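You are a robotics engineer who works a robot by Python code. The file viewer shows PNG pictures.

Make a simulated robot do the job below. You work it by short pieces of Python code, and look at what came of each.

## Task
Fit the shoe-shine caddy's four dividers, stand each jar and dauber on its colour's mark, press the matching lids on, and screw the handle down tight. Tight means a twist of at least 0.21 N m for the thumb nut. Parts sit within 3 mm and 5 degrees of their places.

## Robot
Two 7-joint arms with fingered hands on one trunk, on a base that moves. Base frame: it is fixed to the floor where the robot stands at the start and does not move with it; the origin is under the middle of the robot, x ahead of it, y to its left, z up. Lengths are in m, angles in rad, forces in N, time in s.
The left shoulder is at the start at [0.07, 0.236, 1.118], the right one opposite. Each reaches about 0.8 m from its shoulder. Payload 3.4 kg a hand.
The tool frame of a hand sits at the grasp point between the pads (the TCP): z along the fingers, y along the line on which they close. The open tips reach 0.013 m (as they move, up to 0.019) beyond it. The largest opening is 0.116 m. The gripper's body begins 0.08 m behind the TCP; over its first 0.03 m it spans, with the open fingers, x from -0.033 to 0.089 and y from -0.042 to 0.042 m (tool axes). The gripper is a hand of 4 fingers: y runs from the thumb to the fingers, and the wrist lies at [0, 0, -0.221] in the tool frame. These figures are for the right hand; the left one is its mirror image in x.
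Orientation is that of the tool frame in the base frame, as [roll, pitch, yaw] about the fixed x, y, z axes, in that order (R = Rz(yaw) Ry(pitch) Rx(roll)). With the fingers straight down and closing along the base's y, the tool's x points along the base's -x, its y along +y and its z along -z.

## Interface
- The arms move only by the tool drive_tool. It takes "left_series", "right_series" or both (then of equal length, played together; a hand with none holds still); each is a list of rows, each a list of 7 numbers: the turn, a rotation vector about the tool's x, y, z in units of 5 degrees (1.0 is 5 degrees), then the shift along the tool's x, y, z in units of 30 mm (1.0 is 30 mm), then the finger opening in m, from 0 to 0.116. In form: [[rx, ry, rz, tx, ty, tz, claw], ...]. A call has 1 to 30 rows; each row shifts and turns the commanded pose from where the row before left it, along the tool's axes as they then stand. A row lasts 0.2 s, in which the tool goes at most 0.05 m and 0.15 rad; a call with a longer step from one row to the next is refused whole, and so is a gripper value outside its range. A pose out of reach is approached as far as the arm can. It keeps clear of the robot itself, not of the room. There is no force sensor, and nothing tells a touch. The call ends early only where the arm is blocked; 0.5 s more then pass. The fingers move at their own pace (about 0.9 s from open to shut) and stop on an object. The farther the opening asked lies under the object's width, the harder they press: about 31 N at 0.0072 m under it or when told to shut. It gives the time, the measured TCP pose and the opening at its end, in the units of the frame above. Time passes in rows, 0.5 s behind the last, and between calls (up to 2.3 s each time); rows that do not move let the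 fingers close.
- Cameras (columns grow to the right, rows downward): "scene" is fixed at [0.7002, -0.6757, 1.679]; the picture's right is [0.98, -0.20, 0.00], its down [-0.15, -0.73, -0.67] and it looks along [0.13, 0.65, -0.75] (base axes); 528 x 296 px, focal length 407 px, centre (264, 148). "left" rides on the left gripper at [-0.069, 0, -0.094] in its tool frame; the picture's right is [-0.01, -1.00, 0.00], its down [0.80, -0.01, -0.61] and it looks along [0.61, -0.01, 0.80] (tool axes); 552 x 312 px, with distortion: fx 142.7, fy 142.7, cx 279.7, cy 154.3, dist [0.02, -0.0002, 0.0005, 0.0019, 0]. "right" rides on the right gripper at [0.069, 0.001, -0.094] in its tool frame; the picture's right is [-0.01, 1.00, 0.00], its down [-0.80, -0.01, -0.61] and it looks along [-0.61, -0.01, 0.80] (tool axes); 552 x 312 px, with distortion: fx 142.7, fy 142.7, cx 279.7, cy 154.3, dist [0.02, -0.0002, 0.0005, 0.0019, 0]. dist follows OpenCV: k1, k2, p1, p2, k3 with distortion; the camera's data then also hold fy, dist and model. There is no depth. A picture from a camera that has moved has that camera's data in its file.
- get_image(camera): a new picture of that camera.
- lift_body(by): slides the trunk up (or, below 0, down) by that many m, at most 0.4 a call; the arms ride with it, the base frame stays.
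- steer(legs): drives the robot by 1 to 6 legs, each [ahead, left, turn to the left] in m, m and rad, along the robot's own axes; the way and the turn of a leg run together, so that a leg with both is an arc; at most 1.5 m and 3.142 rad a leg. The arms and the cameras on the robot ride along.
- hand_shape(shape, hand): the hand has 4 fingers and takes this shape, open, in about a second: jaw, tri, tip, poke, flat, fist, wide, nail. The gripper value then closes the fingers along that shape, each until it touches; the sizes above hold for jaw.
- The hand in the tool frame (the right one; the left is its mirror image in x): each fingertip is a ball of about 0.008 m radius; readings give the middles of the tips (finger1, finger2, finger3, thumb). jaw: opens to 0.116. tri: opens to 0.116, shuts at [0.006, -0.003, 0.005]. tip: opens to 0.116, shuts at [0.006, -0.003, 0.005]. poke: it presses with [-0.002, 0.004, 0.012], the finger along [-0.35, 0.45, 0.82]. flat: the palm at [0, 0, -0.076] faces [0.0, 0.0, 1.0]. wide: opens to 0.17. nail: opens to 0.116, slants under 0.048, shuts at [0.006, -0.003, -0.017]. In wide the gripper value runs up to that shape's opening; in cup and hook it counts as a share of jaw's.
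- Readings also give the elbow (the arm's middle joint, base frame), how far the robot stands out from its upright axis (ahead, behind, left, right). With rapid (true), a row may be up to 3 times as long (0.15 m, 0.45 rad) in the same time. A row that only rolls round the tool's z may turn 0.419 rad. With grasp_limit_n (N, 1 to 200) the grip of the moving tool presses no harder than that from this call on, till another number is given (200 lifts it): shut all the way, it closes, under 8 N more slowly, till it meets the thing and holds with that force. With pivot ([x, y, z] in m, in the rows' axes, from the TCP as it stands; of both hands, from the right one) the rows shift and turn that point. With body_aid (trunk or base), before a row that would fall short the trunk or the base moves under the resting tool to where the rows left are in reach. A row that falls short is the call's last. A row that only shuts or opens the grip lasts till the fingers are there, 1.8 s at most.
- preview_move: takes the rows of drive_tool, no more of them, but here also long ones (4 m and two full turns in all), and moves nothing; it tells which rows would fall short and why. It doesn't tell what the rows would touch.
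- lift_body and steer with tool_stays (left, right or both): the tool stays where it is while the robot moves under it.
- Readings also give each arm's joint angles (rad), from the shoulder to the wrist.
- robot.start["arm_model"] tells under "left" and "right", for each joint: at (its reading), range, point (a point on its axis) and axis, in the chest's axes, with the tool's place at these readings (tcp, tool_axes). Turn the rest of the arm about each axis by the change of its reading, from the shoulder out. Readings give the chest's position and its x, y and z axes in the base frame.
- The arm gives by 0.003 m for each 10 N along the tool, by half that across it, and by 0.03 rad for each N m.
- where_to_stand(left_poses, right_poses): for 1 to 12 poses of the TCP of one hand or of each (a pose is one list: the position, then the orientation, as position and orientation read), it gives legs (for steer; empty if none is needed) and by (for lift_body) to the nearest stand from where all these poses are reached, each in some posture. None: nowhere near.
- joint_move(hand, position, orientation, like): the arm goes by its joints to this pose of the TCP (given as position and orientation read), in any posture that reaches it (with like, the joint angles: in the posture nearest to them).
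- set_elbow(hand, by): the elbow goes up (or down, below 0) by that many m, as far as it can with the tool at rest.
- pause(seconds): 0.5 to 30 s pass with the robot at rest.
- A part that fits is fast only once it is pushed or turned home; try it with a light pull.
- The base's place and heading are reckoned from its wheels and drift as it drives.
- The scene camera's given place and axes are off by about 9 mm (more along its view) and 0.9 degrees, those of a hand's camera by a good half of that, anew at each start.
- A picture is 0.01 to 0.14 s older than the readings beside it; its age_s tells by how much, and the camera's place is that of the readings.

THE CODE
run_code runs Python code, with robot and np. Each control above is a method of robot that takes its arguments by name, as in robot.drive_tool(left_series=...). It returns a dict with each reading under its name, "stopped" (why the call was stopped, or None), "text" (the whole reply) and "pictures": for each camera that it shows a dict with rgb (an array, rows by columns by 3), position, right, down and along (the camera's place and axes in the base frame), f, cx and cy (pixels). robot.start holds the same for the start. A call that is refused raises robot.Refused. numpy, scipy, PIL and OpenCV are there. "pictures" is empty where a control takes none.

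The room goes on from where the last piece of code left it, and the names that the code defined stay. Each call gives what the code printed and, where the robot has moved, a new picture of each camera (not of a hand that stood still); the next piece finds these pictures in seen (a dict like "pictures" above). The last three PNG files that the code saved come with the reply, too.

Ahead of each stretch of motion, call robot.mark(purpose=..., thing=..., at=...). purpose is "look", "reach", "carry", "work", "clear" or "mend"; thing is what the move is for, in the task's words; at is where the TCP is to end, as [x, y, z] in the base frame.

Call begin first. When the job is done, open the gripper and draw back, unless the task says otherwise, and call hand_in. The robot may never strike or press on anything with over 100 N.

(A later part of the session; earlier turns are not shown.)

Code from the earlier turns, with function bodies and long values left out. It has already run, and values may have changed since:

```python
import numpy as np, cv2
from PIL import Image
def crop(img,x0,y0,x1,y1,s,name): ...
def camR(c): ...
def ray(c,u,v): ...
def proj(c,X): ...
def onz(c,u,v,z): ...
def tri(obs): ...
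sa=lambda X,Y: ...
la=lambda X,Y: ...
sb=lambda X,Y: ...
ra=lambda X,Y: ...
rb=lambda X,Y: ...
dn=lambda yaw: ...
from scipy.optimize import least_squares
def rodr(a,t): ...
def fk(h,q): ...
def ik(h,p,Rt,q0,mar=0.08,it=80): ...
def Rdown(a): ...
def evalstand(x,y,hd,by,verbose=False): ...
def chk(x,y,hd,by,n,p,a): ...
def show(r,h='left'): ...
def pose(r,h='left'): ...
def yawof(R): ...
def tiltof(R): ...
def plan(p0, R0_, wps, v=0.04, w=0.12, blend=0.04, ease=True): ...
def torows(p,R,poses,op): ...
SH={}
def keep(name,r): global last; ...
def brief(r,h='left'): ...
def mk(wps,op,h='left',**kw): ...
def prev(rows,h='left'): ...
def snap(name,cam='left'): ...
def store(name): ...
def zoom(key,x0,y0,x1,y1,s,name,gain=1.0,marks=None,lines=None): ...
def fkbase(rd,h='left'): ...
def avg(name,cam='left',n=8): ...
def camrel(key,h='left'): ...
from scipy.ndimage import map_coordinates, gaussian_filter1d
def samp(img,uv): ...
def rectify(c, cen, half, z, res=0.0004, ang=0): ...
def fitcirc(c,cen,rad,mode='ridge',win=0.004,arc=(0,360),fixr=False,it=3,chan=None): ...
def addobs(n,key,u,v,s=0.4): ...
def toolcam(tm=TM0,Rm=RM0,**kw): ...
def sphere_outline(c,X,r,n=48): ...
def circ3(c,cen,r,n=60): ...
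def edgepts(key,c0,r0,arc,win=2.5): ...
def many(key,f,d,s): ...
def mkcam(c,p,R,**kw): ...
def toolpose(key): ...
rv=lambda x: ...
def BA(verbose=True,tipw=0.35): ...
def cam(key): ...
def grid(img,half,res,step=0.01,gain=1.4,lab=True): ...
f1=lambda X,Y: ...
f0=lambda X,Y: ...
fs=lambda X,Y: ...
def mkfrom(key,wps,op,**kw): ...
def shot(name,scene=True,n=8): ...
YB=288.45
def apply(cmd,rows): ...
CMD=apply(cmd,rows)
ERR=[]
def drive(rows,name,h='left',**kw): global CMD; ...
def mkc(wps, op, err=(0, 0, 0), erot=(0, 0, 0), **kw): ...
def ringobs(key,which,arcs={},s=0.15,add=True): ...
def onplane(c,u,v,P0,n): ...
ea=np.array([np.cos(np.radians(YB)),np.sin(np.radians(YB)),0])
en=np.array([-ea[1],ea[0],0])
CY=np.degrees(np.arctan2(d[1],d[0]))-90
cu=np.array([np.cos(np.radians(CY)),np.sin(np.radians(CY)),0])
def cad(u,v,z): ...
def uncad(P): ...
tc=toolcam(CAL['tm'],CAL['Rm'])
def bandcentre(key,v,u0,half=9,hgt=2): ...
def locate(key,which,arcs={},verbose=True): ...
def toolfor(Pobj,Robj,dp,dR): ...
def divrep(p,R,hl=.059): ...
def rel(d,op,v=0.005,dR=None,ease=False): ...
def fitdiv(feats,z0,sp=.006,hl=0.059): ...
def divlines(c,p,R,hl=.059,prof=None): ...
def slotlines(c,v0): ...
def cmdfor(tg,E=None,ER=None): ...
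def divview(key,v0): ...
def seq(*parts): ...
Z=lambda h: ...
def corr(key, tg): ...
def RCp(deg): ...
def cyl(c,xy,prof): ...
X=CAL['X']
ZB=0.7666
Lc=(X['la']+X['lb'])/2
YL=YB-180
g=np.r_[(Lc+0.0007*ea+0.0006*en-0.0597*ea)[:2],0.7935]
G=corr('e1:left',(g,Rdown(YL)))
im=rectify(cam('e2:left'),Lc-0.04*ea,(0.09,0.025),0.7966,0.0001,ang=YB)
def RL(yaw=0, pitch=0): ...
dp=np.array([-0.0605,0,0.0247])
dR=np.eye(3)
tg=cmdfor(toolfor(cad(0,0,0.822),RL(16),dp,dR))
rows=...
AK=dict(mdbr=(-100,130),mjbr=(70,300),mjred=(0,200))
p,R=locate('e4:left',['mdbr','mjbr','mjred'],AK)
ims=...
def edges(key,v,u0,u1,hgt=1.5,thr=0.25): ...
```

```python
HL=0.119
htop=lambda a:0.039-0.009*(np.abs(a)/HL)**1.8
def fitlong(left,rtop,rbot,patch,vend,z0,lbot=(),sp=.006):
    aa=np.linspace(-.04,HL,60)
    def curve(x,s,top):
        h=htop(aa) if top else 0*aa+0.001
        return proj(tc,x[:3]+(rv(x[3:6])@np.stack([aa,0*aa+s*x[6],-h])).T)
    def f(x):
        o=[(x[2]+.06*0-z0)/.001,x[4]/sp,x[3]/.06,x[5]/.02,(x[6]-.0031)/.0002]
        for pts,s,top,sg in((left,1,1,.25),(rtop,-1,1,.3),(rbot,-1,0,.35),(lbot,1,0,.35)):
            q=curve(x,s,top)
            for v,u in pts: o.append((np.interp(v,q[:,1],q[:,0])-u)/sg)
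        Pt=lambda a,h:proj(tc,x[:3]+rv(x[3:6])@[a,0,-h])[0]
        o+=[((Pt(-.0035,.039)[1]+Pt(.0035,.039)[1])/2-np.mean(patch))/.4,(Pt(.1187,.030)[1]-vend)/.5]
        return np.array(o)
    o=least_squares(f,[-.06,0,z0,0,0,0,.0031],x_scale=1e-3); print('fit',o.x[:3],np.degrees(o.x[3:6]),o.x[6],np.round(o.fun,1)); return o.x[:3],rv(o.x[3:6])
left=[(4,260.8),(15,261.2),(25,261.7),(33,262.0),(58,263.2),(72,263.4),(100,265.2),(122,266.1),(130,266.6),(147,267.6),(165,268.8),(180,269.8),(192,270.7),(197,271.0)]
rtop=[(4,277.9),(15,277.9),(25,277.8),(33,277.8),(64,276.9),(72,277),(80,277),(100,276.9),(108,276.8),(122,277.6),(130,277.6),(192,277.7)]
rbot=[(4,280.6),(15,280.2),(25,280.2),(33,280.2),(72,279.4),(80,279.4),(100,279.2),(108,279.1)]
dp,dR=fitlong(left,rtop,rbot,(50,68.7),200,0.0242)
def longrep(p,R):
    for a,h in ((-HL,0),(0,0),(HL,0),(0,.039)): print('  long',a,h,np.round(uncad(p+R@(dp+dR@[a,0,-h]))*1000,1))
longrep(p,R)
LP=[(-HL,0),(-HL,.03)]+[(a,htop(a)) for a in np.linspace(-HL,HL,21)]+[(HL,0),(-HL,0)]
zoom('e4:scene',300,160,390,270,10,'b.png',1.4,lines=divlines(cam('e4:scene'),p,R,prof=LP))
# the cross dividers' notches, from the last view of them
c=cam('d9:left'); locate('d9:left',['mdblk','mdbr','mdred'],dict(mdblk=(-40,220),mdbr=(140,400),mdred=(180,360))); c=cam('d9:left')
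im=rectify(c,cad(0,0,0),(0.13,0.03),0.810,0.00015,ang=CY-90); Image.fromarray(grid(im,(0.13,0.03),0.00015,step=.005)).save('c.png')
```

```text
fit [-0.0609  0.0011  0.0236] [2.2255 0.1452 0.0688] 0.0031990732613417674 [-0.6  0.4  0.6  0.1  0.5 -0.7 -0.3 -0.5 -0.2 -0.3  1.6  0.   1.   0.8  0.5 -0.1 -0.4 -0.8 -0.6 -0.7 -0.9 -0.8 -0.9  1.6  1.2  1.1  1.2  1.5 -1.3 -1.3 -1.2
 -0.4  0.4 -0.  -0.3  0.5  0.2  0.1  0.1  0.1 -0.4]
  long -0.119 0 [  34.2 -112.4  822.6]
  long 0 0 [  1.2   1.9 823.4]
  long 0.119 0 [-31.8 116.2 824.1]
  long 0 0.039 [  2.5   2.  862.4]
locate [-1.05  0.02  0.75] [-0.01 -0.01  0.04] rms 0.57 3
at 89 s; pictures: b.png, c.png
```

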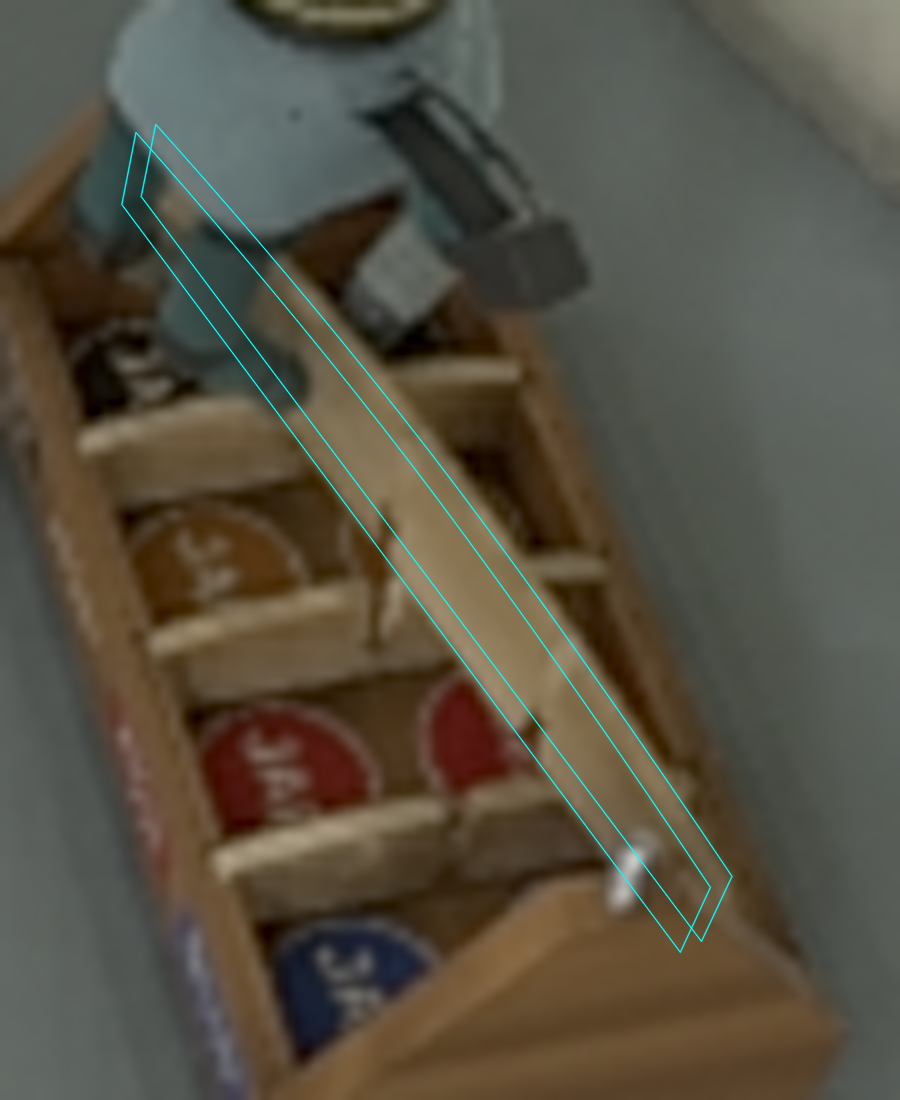

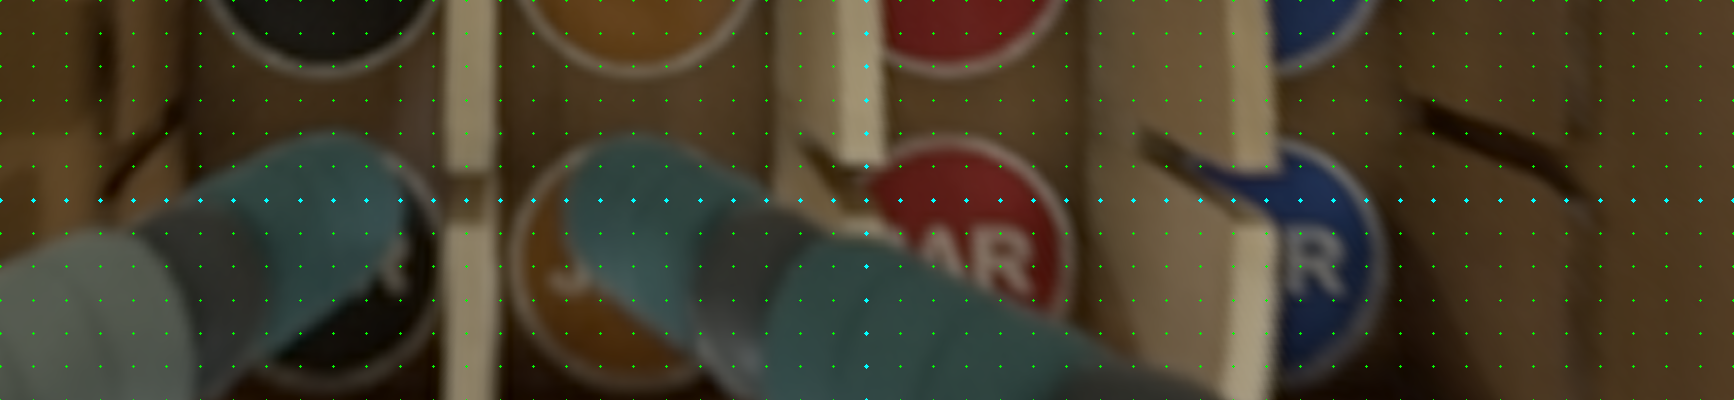

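```python
w=[corr('e4:left',toolfor(cad(0.0005,0.0003,z),RL(y),dp,dR)) for y,z in((10,.821),(5,.819),(2,.8172),(0,.8155))]
robot.mark(purpose='carry',thing='long divider',at=w[-1][0].tolist())
r=drive(seq((w,0.0,dict(v=.008,w=.06,blend=.001))),'e5'); shot('e5')
AK=dict(mdbr=(-100,130),mjbr=(70,300),mjred=(30,170),mdred=(10,130))
p,R=locate('e5:left',list(AK),AK); print((p-CMD[0])*1000); longrep(p,R)
for v in (4,25,72,100,130,165,192,197): print(v,edges('e5:left',v,256,286,thr=.15))
zoom('e5:left',170,0,390,220,6,'a.png',1.5); zoom('e5:scene',300,160,390,270,10,'b.png',1.4,lines=divlines(cam('e5:scene'),p,R,prof=LP))
```

```text
t 91.1 stop None p [ 0.9917 -0.1275  0.8371] yaw 90.07 lean [ 2.1  -0.34] w 0.001 q [1.112, 1.044, -1.405, 1.681, -1.852, 1.335, -2.244] elb [0.7758, 0.0885, 1.1293] chest [0.4559, -0.3055, 1.1967]
   meas-cmd [-0.8  1.9 -0.1] [-0.06 -0.13  0.44]
e5 pose [ 0.9926 -0.1269  0.8376] yaw 90.06 lean [ 2.08 -0.35] tips [[-0.0189, 0.0093, 0.0038], [0.0184, 0.0097, 0.0045], [0.0186, -0.006, 0.0032], [-0.018, -0.0065, 0.0038]]
locate [0.31 0.68 0.49] [-0.01 -0.   -0.  ] rms 0.35 4
[0.406  3.1884 0.9017]
  long -0.119 0 [   1.3 -118.6  815.4]
  long 0 0 [  0.8   0.4 814.9]
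  long 0.119 0 [  0.3 119.4 814.5]
  long 0 0.039 [  0.9   0.6 853.9]
4 [(260.9, 31), (277.9, 6), (280.3, -38), (285.4, 7)]
25 [(261.8, 29), (280.2, -36)]
72 [(263.9, 24), (279.2, -22)]
100 [(265.2, 21), (279.1, -27), (285.2, 10)]
130 [(266.6, 31), (278.0, -26)]
165 [(268.8, 27), (278.2, -24)]
192 [(270.8, 13), (278.1, -13)]
197 [(271.1, 4), (277.9, -4)]
at 91 s; pictures: scene, left, a.png, b.png
```

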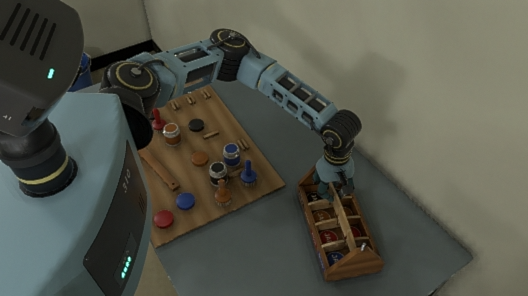

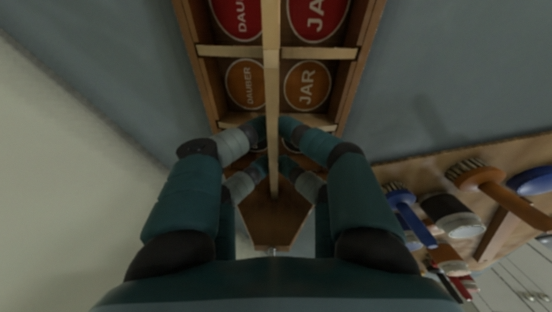

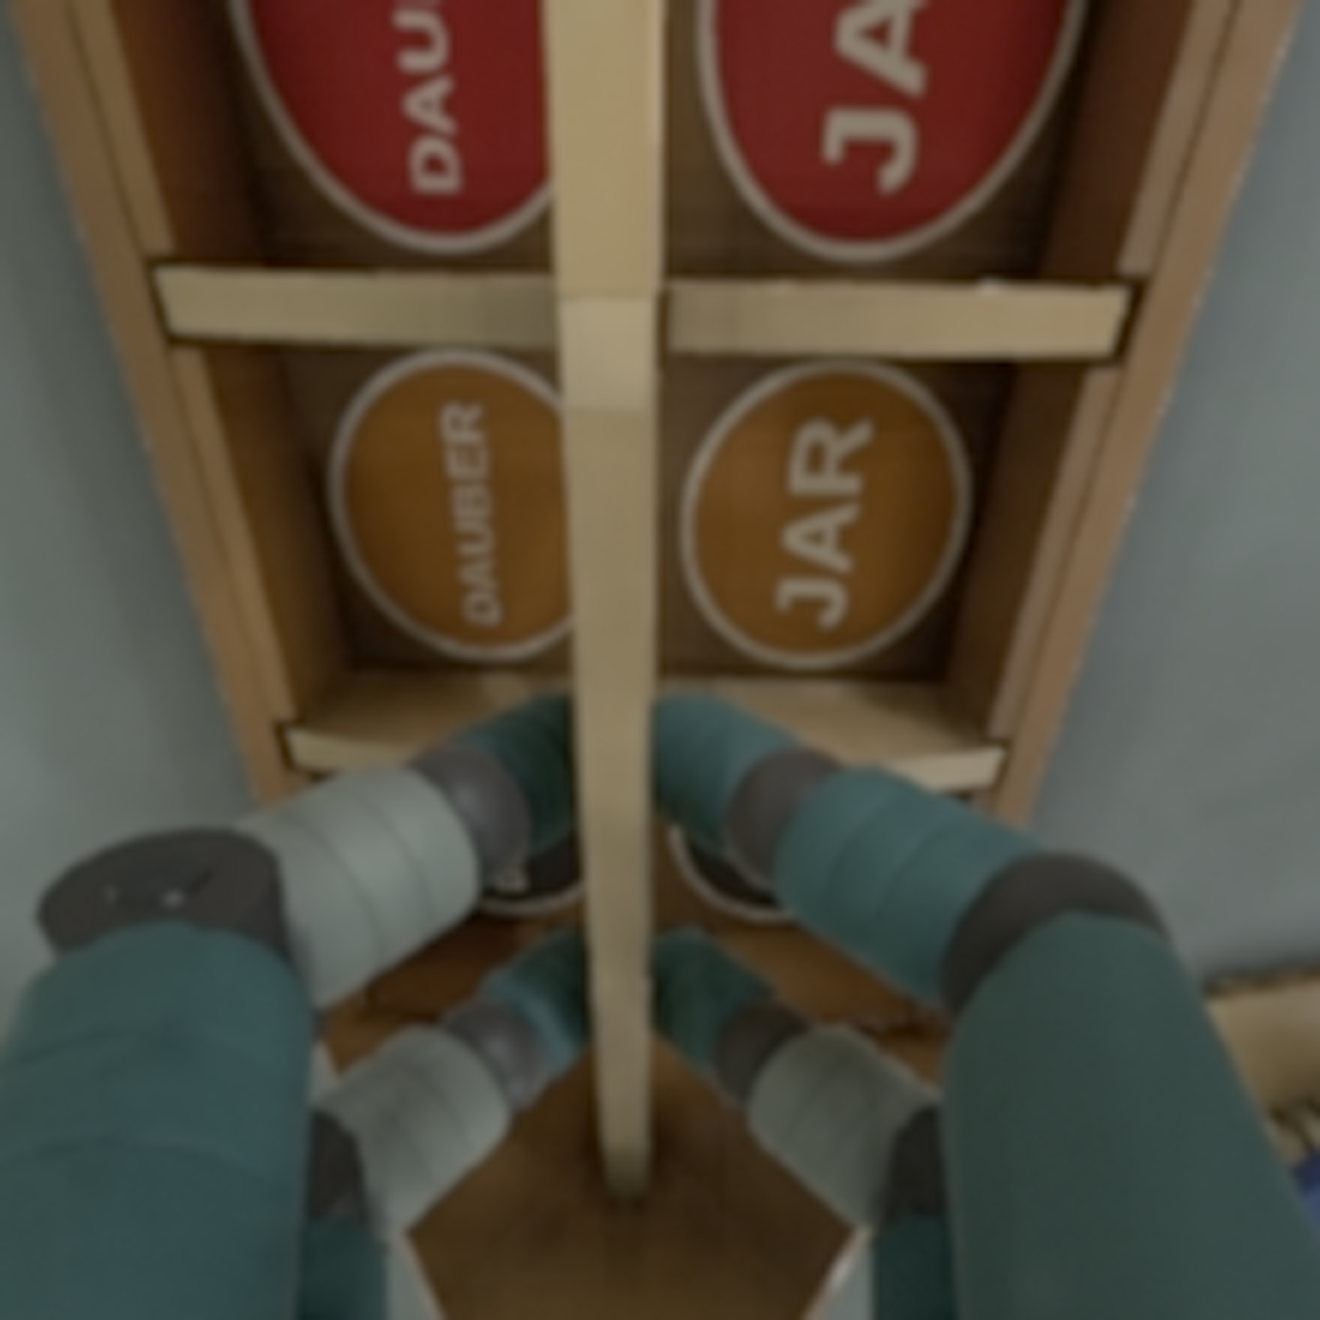

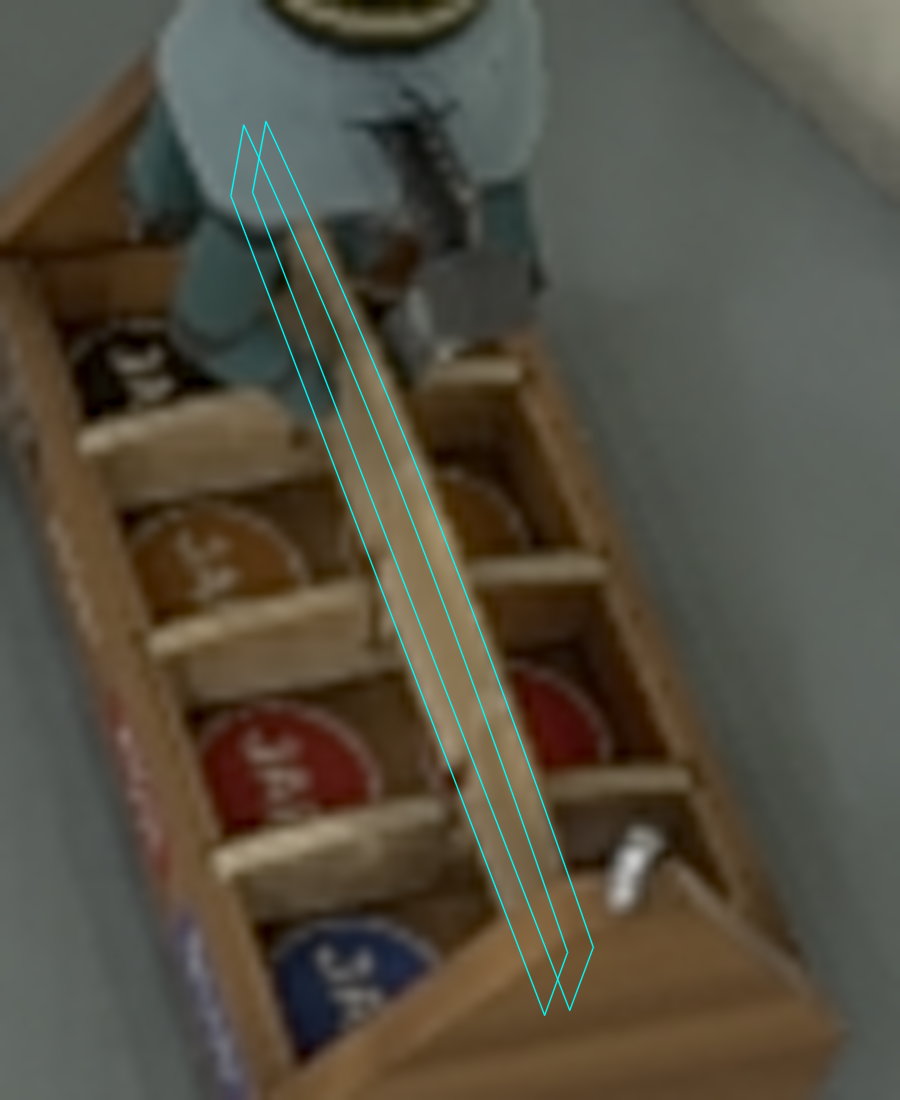

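```python
c=cam('e5:left')
print('notch edge',uncad(onz(c,170+672/6,320/6,0.810)),'div edge',uncad(onz(c,170+659/6,250/6,0.8155)),'ends',uncad(onz(c,170+163/6,300/6,0.801)),uncad(onz(c,170+1122/6,320/6,0.801)),'walls',uncad(onz(c,170+155/6,300/6,0.8005)),uncad(onz(c,170+1135/6,320/6,0.8005)))
t1=corr('e5:left',toolfor(cad(0.0002,0.0002,0.8125),RL(0),dp,dR)); t2=(t1[0]+Z(-.008),t1[1])
robot.mark(purpose='work',thing='long divider',at=(t2[0]+Z(-.033)).tolist())
r=drive(seq(([t1],0.0),([t2],0.0,dict(v=.003,ease=False))),'e6'); shot('e6')
p,R=locate('e6:left',list(AK),AK); print((p-CMD[0])*1000); longrep(p,R)
for v in (4,25,72,100,130,165,192,197): print(v,edges('e6:left',v,256,286,thr=.15))
zoom('e6:left',170,0,390,220,5,'a.png',1.5); zoom('e6:scene',300,160,390,270,10,'b.png',1.4,lines=divlines(cam('e6:scene'),p,R,prof=LP))
```

```text
notch edge [-0.0038 -0.      0.81  ] div edge [-0.0023 -0.0061  0.8155] ends [ 0.0591 -0.0002  0.801 ] [-0.0582 -0.0002  0.801 ] walls [ 0.0603 -0.0002  0.8005] [-0.06   -0.0002  0.8005]
t 92.2 stop None p [ 0.9924 -0.1269  0.8274] yaw 89.73 lean [ 2.44 -0.13] w 0.001 q [1.096, 1.031, -1.415, 1.667, -1.873, 1.314, -2.246] elb [0.7744, 0.086, 1.1258] chest [0.4559, -0.3055, 1.1967]
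   meas-cmd [0.3 2.8 0.4] [-0.05 -0.33  0.34]
e6 pose [ 0.9929 -0.1273  0.8271] yaw 89.69 lean [ 2.43 -0.12] tips [[-0.0189, 0.0093, 0.0038], [0.0184, 0.0097, 0.0045], [0.0186, -0.006, 0.0032], [-0.018, -0.0065, 0.0038]]
locate [0.21 1.07 0.68] [-0.01 -0.   -0.02] rms 0.53 4
[0.9445 3.4871 0.7753]
  long -0.119 0 [   0.4 -118.5  804.3]
  long 0 0 [  0.7   0.5 804.4]
  long 0.119 0 [  1.  119.5 804.4]
  long 0 0.039 [  0.5   0.5 843.4]
4 [(261.3, 30), (278.0, 5), (280.7, -36), (285.4, 6)]
25 [(262.0, 29), (277.9, 8), (280.3, -43)]
72 [(263.9, 17), (279.3, -18)]
100 [(265.7, 22), (279.1, -24), (285.0, 15)]
130 [(266.8, 32), (278.1, -26)]
165 [(268.8, 24), (278.0, -21)]
192 [(270.9, 10), (278.1, -11)]
197 [(278.0, -3)]
at 92 s; pictures: scene, left, a.png, b.png
```

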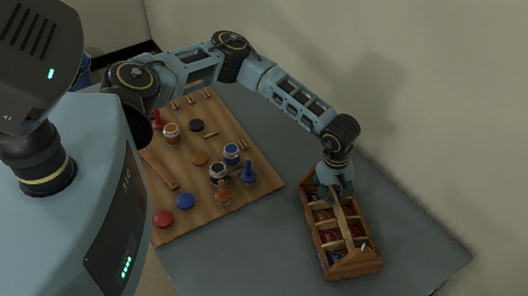

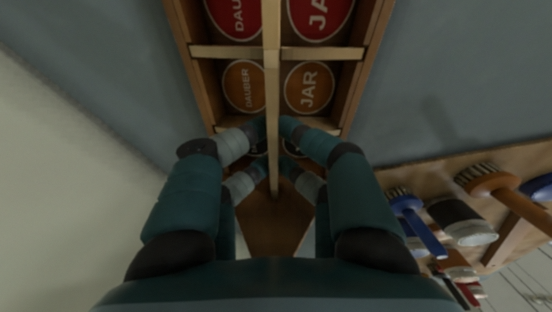

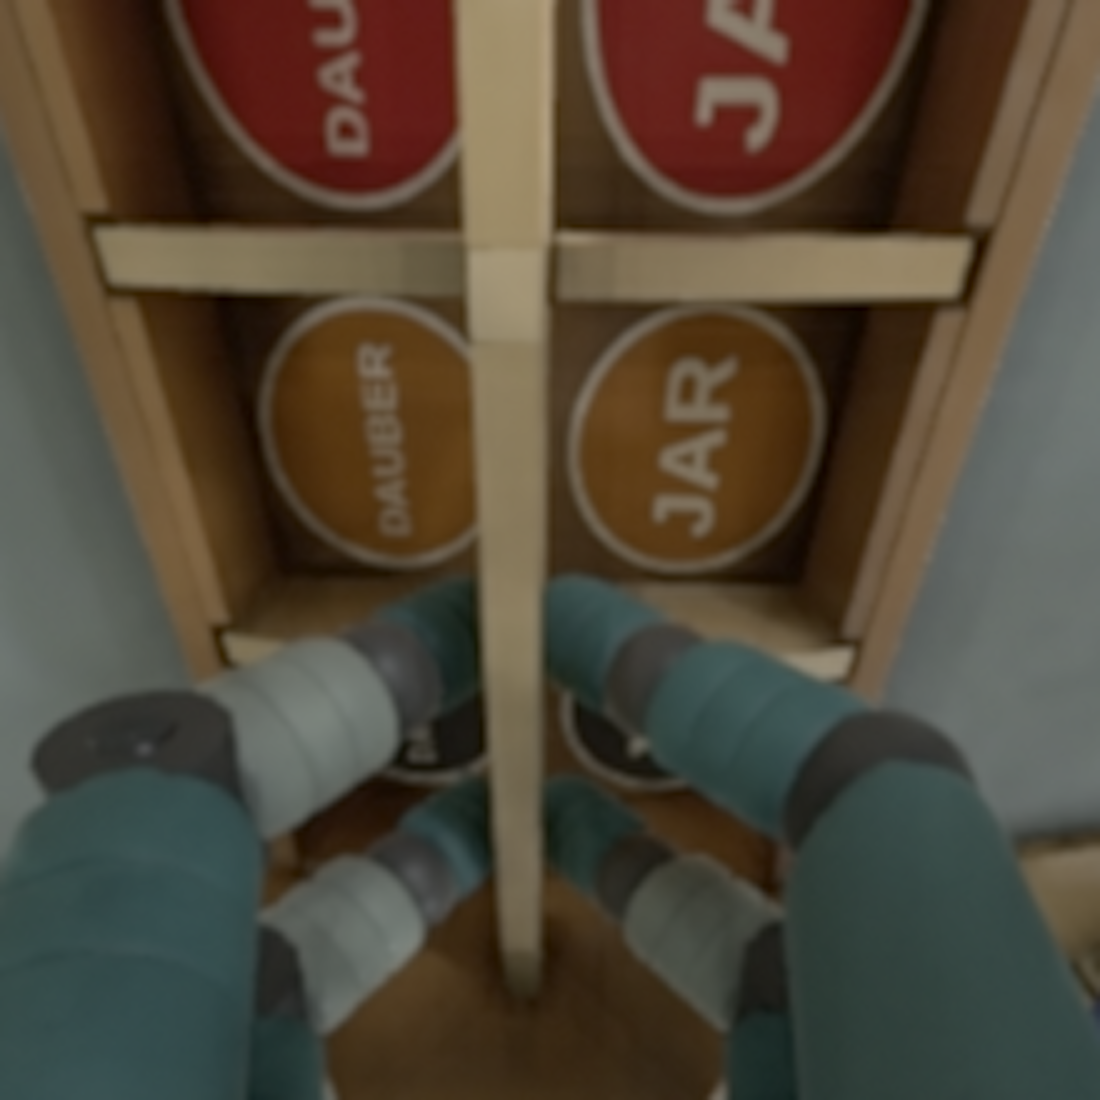

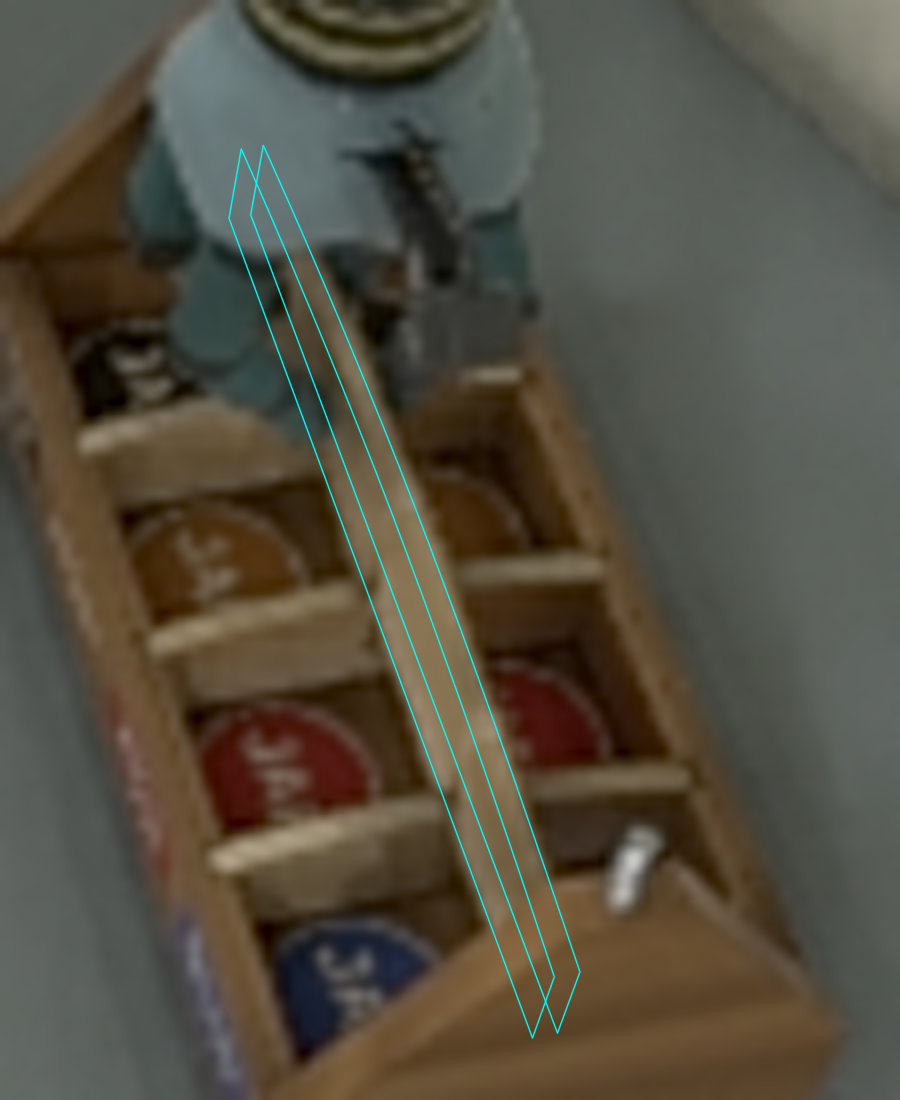

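```python
r=drive(seq(([(CMD[0]+[-.0005,-.0002,-.002],CMD[1])],0.0),([(CMD[0]+[-.0005,-.0002,-.0095],CMD[1])],0.0,dict(v=.004,ease=False))),'e7'); shot('e7',False,4)
AK=dict(mdbr=(-100,130),mjbr=(70,300))
p,R=locate('e7:left',list(AK),AK); e=(p-CMD[0])*1000; print(e); longrep(p,R)
if e[2]<2.2:
    r=drive(rel(Z(-.011),0.0,v=.004),'e8'); shot('e8',False,4); p,R=locate('e8:left',list(AK),AK); e=(p-CMD[0])*1000; print(e); longrep(p,R)
key=ERR[-1][0]; avg(key,'scene',6)
for v in (4,25,72,100,130,165,192,197): print(v,edges(key+':left',v,256,286,thr=.15))
zoom(key+':left',170,0,390,220,5,'a.png',1.5); zoom(key+':scene',300,160,390,270,10,'b.png',1.4,lines=divlines(cam(key+':scene'),p,R,prof=LP))
```

```text
t 93.4 stop None p [ 0.991  -0.127   0.8198] yaw 89.73 lean [ 2.44 -0.13] w 0.001 q [1.082, 1.026, -1.422, 1.66, -1.883, 1.295, -2.243] elb [0.7745, 0.0839, 1.1242] chest [0.456, -0.3056, 1.1968]
   meas-cmd [-0.6  2.9  2.3] [-0.05 -0.33  0.34]
e7 pose [ 0.9917 -0.1265  0.8193] yaw 89.69 lean [ 2.43 -0.1 ] tips [[-0.0189, 0.0093, 0.0038], [0.0184, 0.0097, 0.0045], [0.0186, -0.006, 0.0032], [-0.018, -0.0065, 0.0038]]
locate [0.14 0.33 0.24] [-0. -0.  0.] rms 0.29 2
[0.1662 3.7219 2.0551]
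  long -0.119 0 [  -0.9 -118.5  796. ]
  long 0 0 [ -0.6   0.5 796.1]
  long 0.119 0 [ -0.3 119.5 796.2]
  long 0 0.039 [ -0.7   0.5 835.1]
t 94.3 stop None p [ 0.9937 -0.1269  0.8079] yaw 89.73 lean [ 2.27 -0.18] w 0.001 q [1.065, 1.012, -1.429, 1.634, -1.894, 1.271, -2.248] elb [0.774, 0.0826, 1.1188] chest [0.4561, -0.3057, 1.1968]
   meas-cmd [2.1 3.  1.4] [-0.1  -0.16  0.34]
e8 pose [ 0.9932 -0.1269  0.8078] yaw 89.68 lean [ 2.3  -0.18] tips [[-0.0189, 0.0093, 0.0038], [0.0184, 0.0097, 0.0045], [0.0186, -0.006, 0.0032], [-0.018, -0.0065, 0.0038]]
locate [-0.93  0.78  0.09] [-0.    0.    0.02] rms 0.12 2
[0.6453 3.7451 1.4504]
  long -0.119 0 [  -0.4 -118.5  784.6]
  long 0 0 [ -0.2   0.5 784.6]
  long 0.119 0 [  0.1 119.5 784.5]
  long 0 0.039 [ -0.2   0.6 823.6]
4 [(260.8, 33), (280.1, -29), (285.3, 10)]
25 [(258.5, -15), (261.8, 31), (280.0, -27)]
72 [(256.6, 3), (259.1, -5), (263.9, 24), (278.9, -21)]
100 [(265.4, 22), (279.0, -23), (282.8, 13), (285.0, -10)]
130 [(266.8, 28), (278.0, -23)]
165 [(268.9, 23), (278.0, -21)]
192 [(270.9, 10), (278.0, -10)]
197 [(265.0, -5)]
at 94 s; pictures: scene, left, a.png, b.png
```

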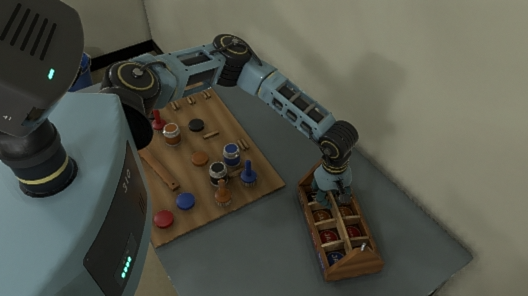

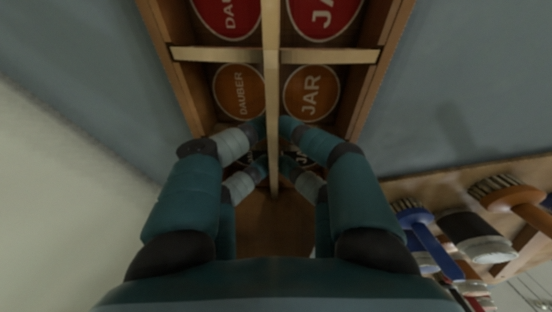

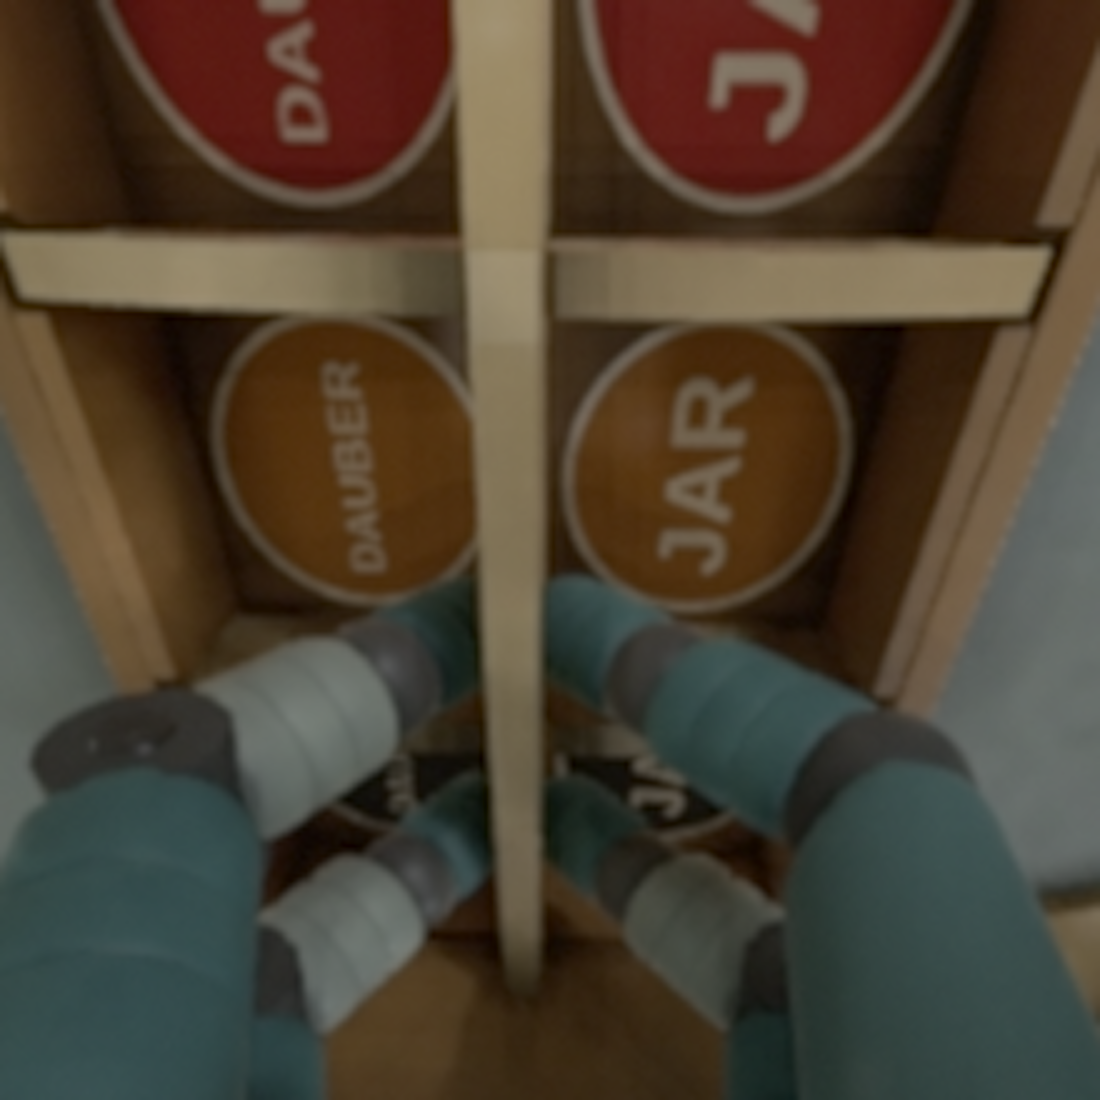

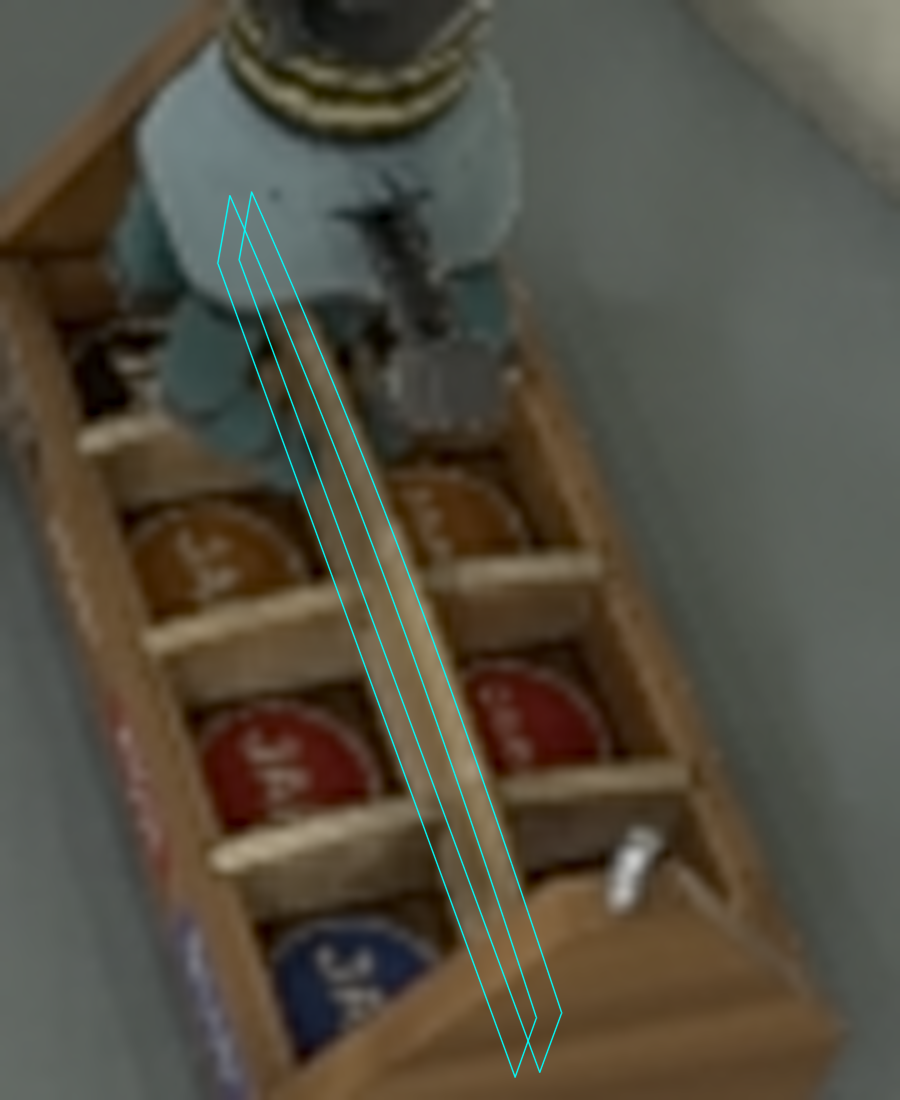

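```python
r=drive(rel(Z(-.0175),0.0,v=.005),'e9'); shot('e9',True,6); p,R=locate('e9:left',list(AK),AK); e=(p-CMD[0])*1000; print(e); longrep(p,R)
key='e9'
zoom(key+':left',130,0,430,220,5,'a.png',1.6); zoom(key+':scene',300,160,390,270,10,'b.png',1.4,lines=divlines(cam(key+':scene'),p,R,prof=LP))
```

```text
t 95.6 stop None p [ 0.9923 -0.1282  0.7941] yaw 89.84 lean [ 2.67 -0.29] w 0.001 q [1.042, 0.993, -1.438, 1.602, -1.908, 1.237, -2.255] elb [0.7762, 0.0763, 1.1135] chest [0.4553, -0.3052, 1.1978]
   meas-cmd [0.7 1.7 5.1] [-0.22 -0.56  0.45]
e9 pose [ 0.9926 -0.1277  0.7944] yaw 89.79 lean [ 2.61 -0.31] tips [[-0.0189, 0.0093, 0.0038], [0.0184, 0.0097, 0.0045], [0.0186, -0.006, 0.0032], [-0.018, -0.0065, 0.0038]]
locate [-0.28  0.52  0.44] [-0.   -0.   -0.01] rms 0.39 2
[0.709  2.7542 5.91  ]
  long -0.119 0 [   0.  -119.5  772. ]
  long 0 0 [  0.1  -0.5 771.7]
  long 0.119 0 [  0.2 118.5 771.4]
  long 0 0.039 [ -0.1  -0.4 810.7]
at 96 s; pictures: scene, left, a.png, b.png
```

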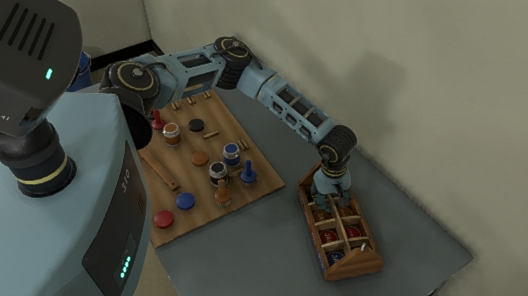

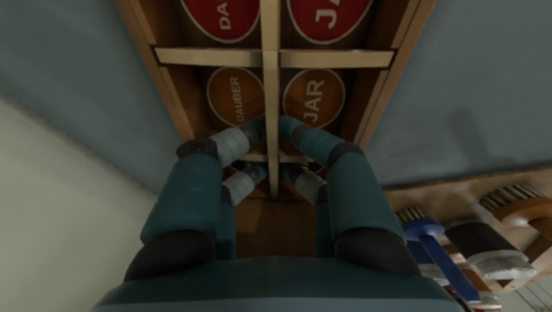

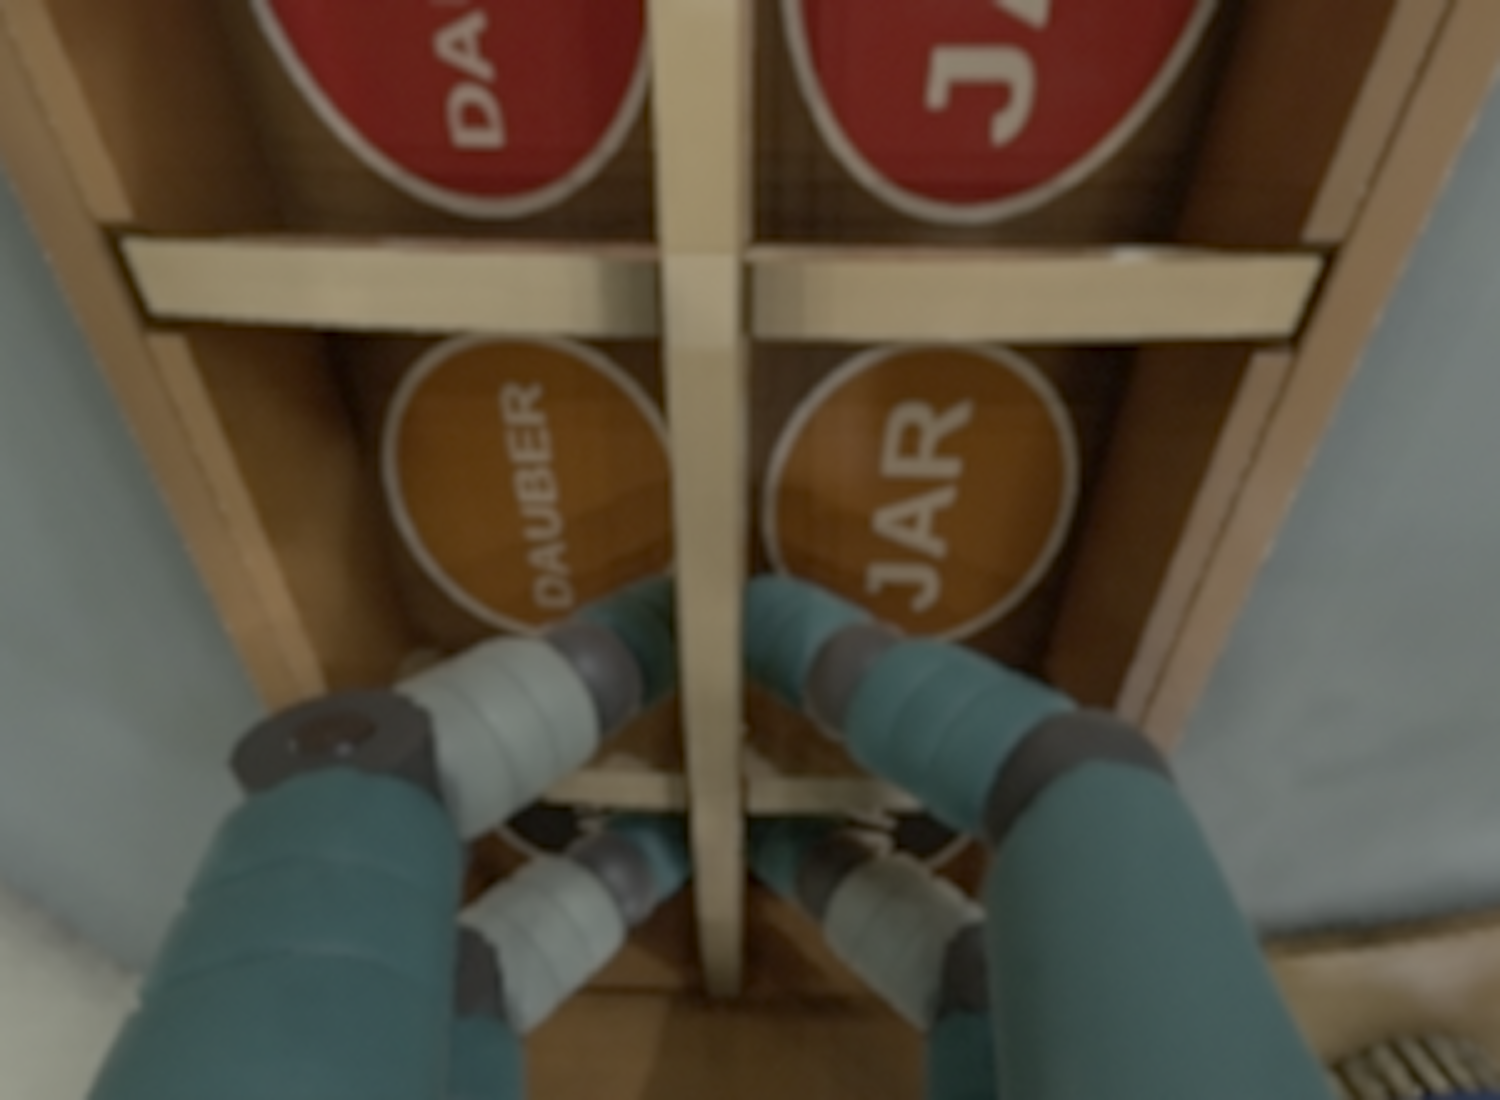

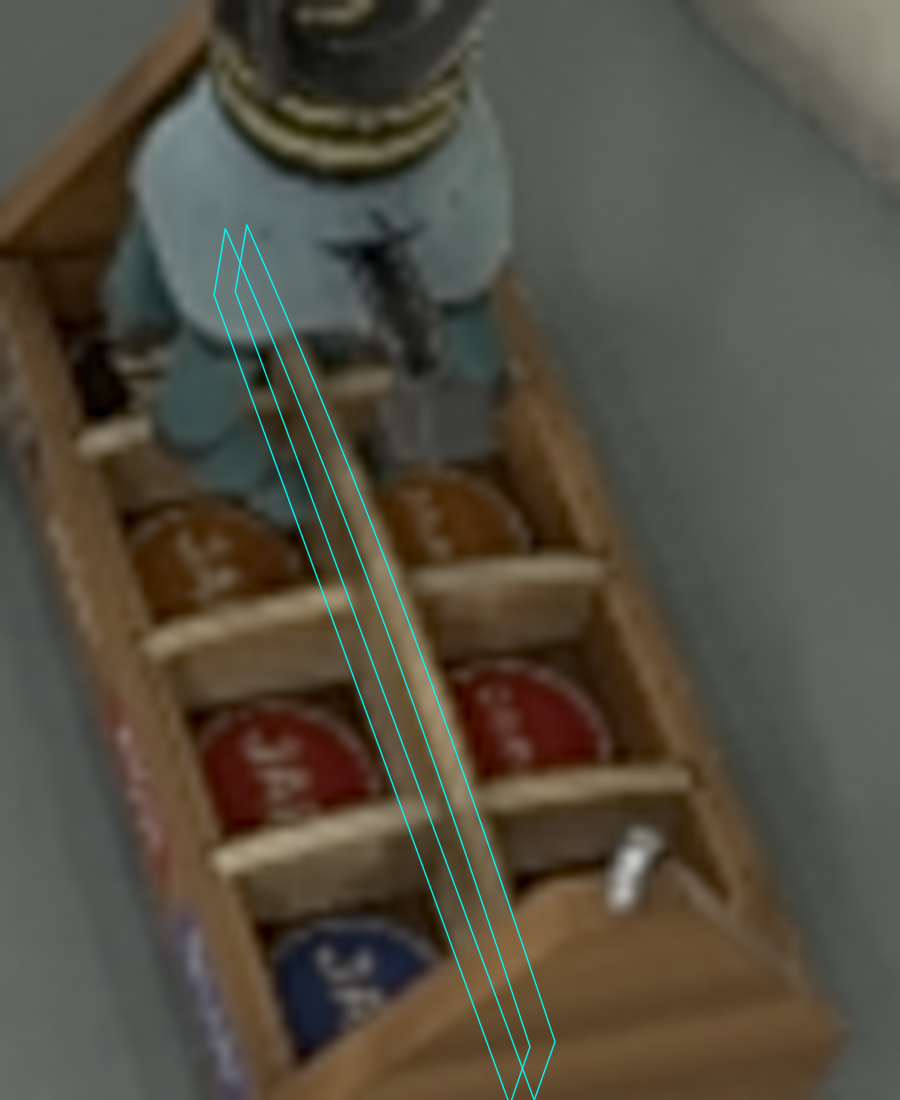

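```python
JP=[(ZB,.0225),(ZB+.004,.0235),(ZB+.041,.0235),(ZB+.046,.0235),(ZB+.049,.020),(ZB+.0576,.020),(ZB+.0576,.0172)]
ims=[zoom('d1:left',85,60,195,145,9,'a.png',1.3,lines=l) for l in(None,cyl(cam('d1:left'),X['jred'],JP))]
Image.fromarray(np.hstack(ims)).save('a.png')
ims=[zoom('e2:left',392,155,512,245,8,'b.png',1.4,lines=l) for l in(None,cyl(cam('e2:left'),X['jbr'],JP))]
Image.fromarray(np.hstack(ims)).save('b.png')
c=cam('e1:left'); cen,rad,e,k=fitcirc(c,onz(c,422,62,ZB+.012),0.023,'edge',win=.004,arc=(0,360)); print(cen,rad,e,k)
LB=[(ZB,.0225),(ZB+.012,.0225)]
ims=[zoom('e1:left',375,20,470,105,9,'c.png',1.4,lines=cyl(cam('e1:left'),cen,LB)),zoom('e2:left',415,15,552,100+15,7,'c.png',1.4,lines=cyl(cam('e2:left'),cen,LB))]
ims[1]=np.pad(ims[1],((0,ims[0].shape[0]-ims[1].shape[0]),(0,0),(0,0))); Image.fromarray(np.hstack(ims)).save('c.png')
```

```text
[0.6786 0.1025 0.7786] 0.024448653601248396 0.0002587971767835113 65
at 96 s; pictures: a.png, b.png, c.png
```

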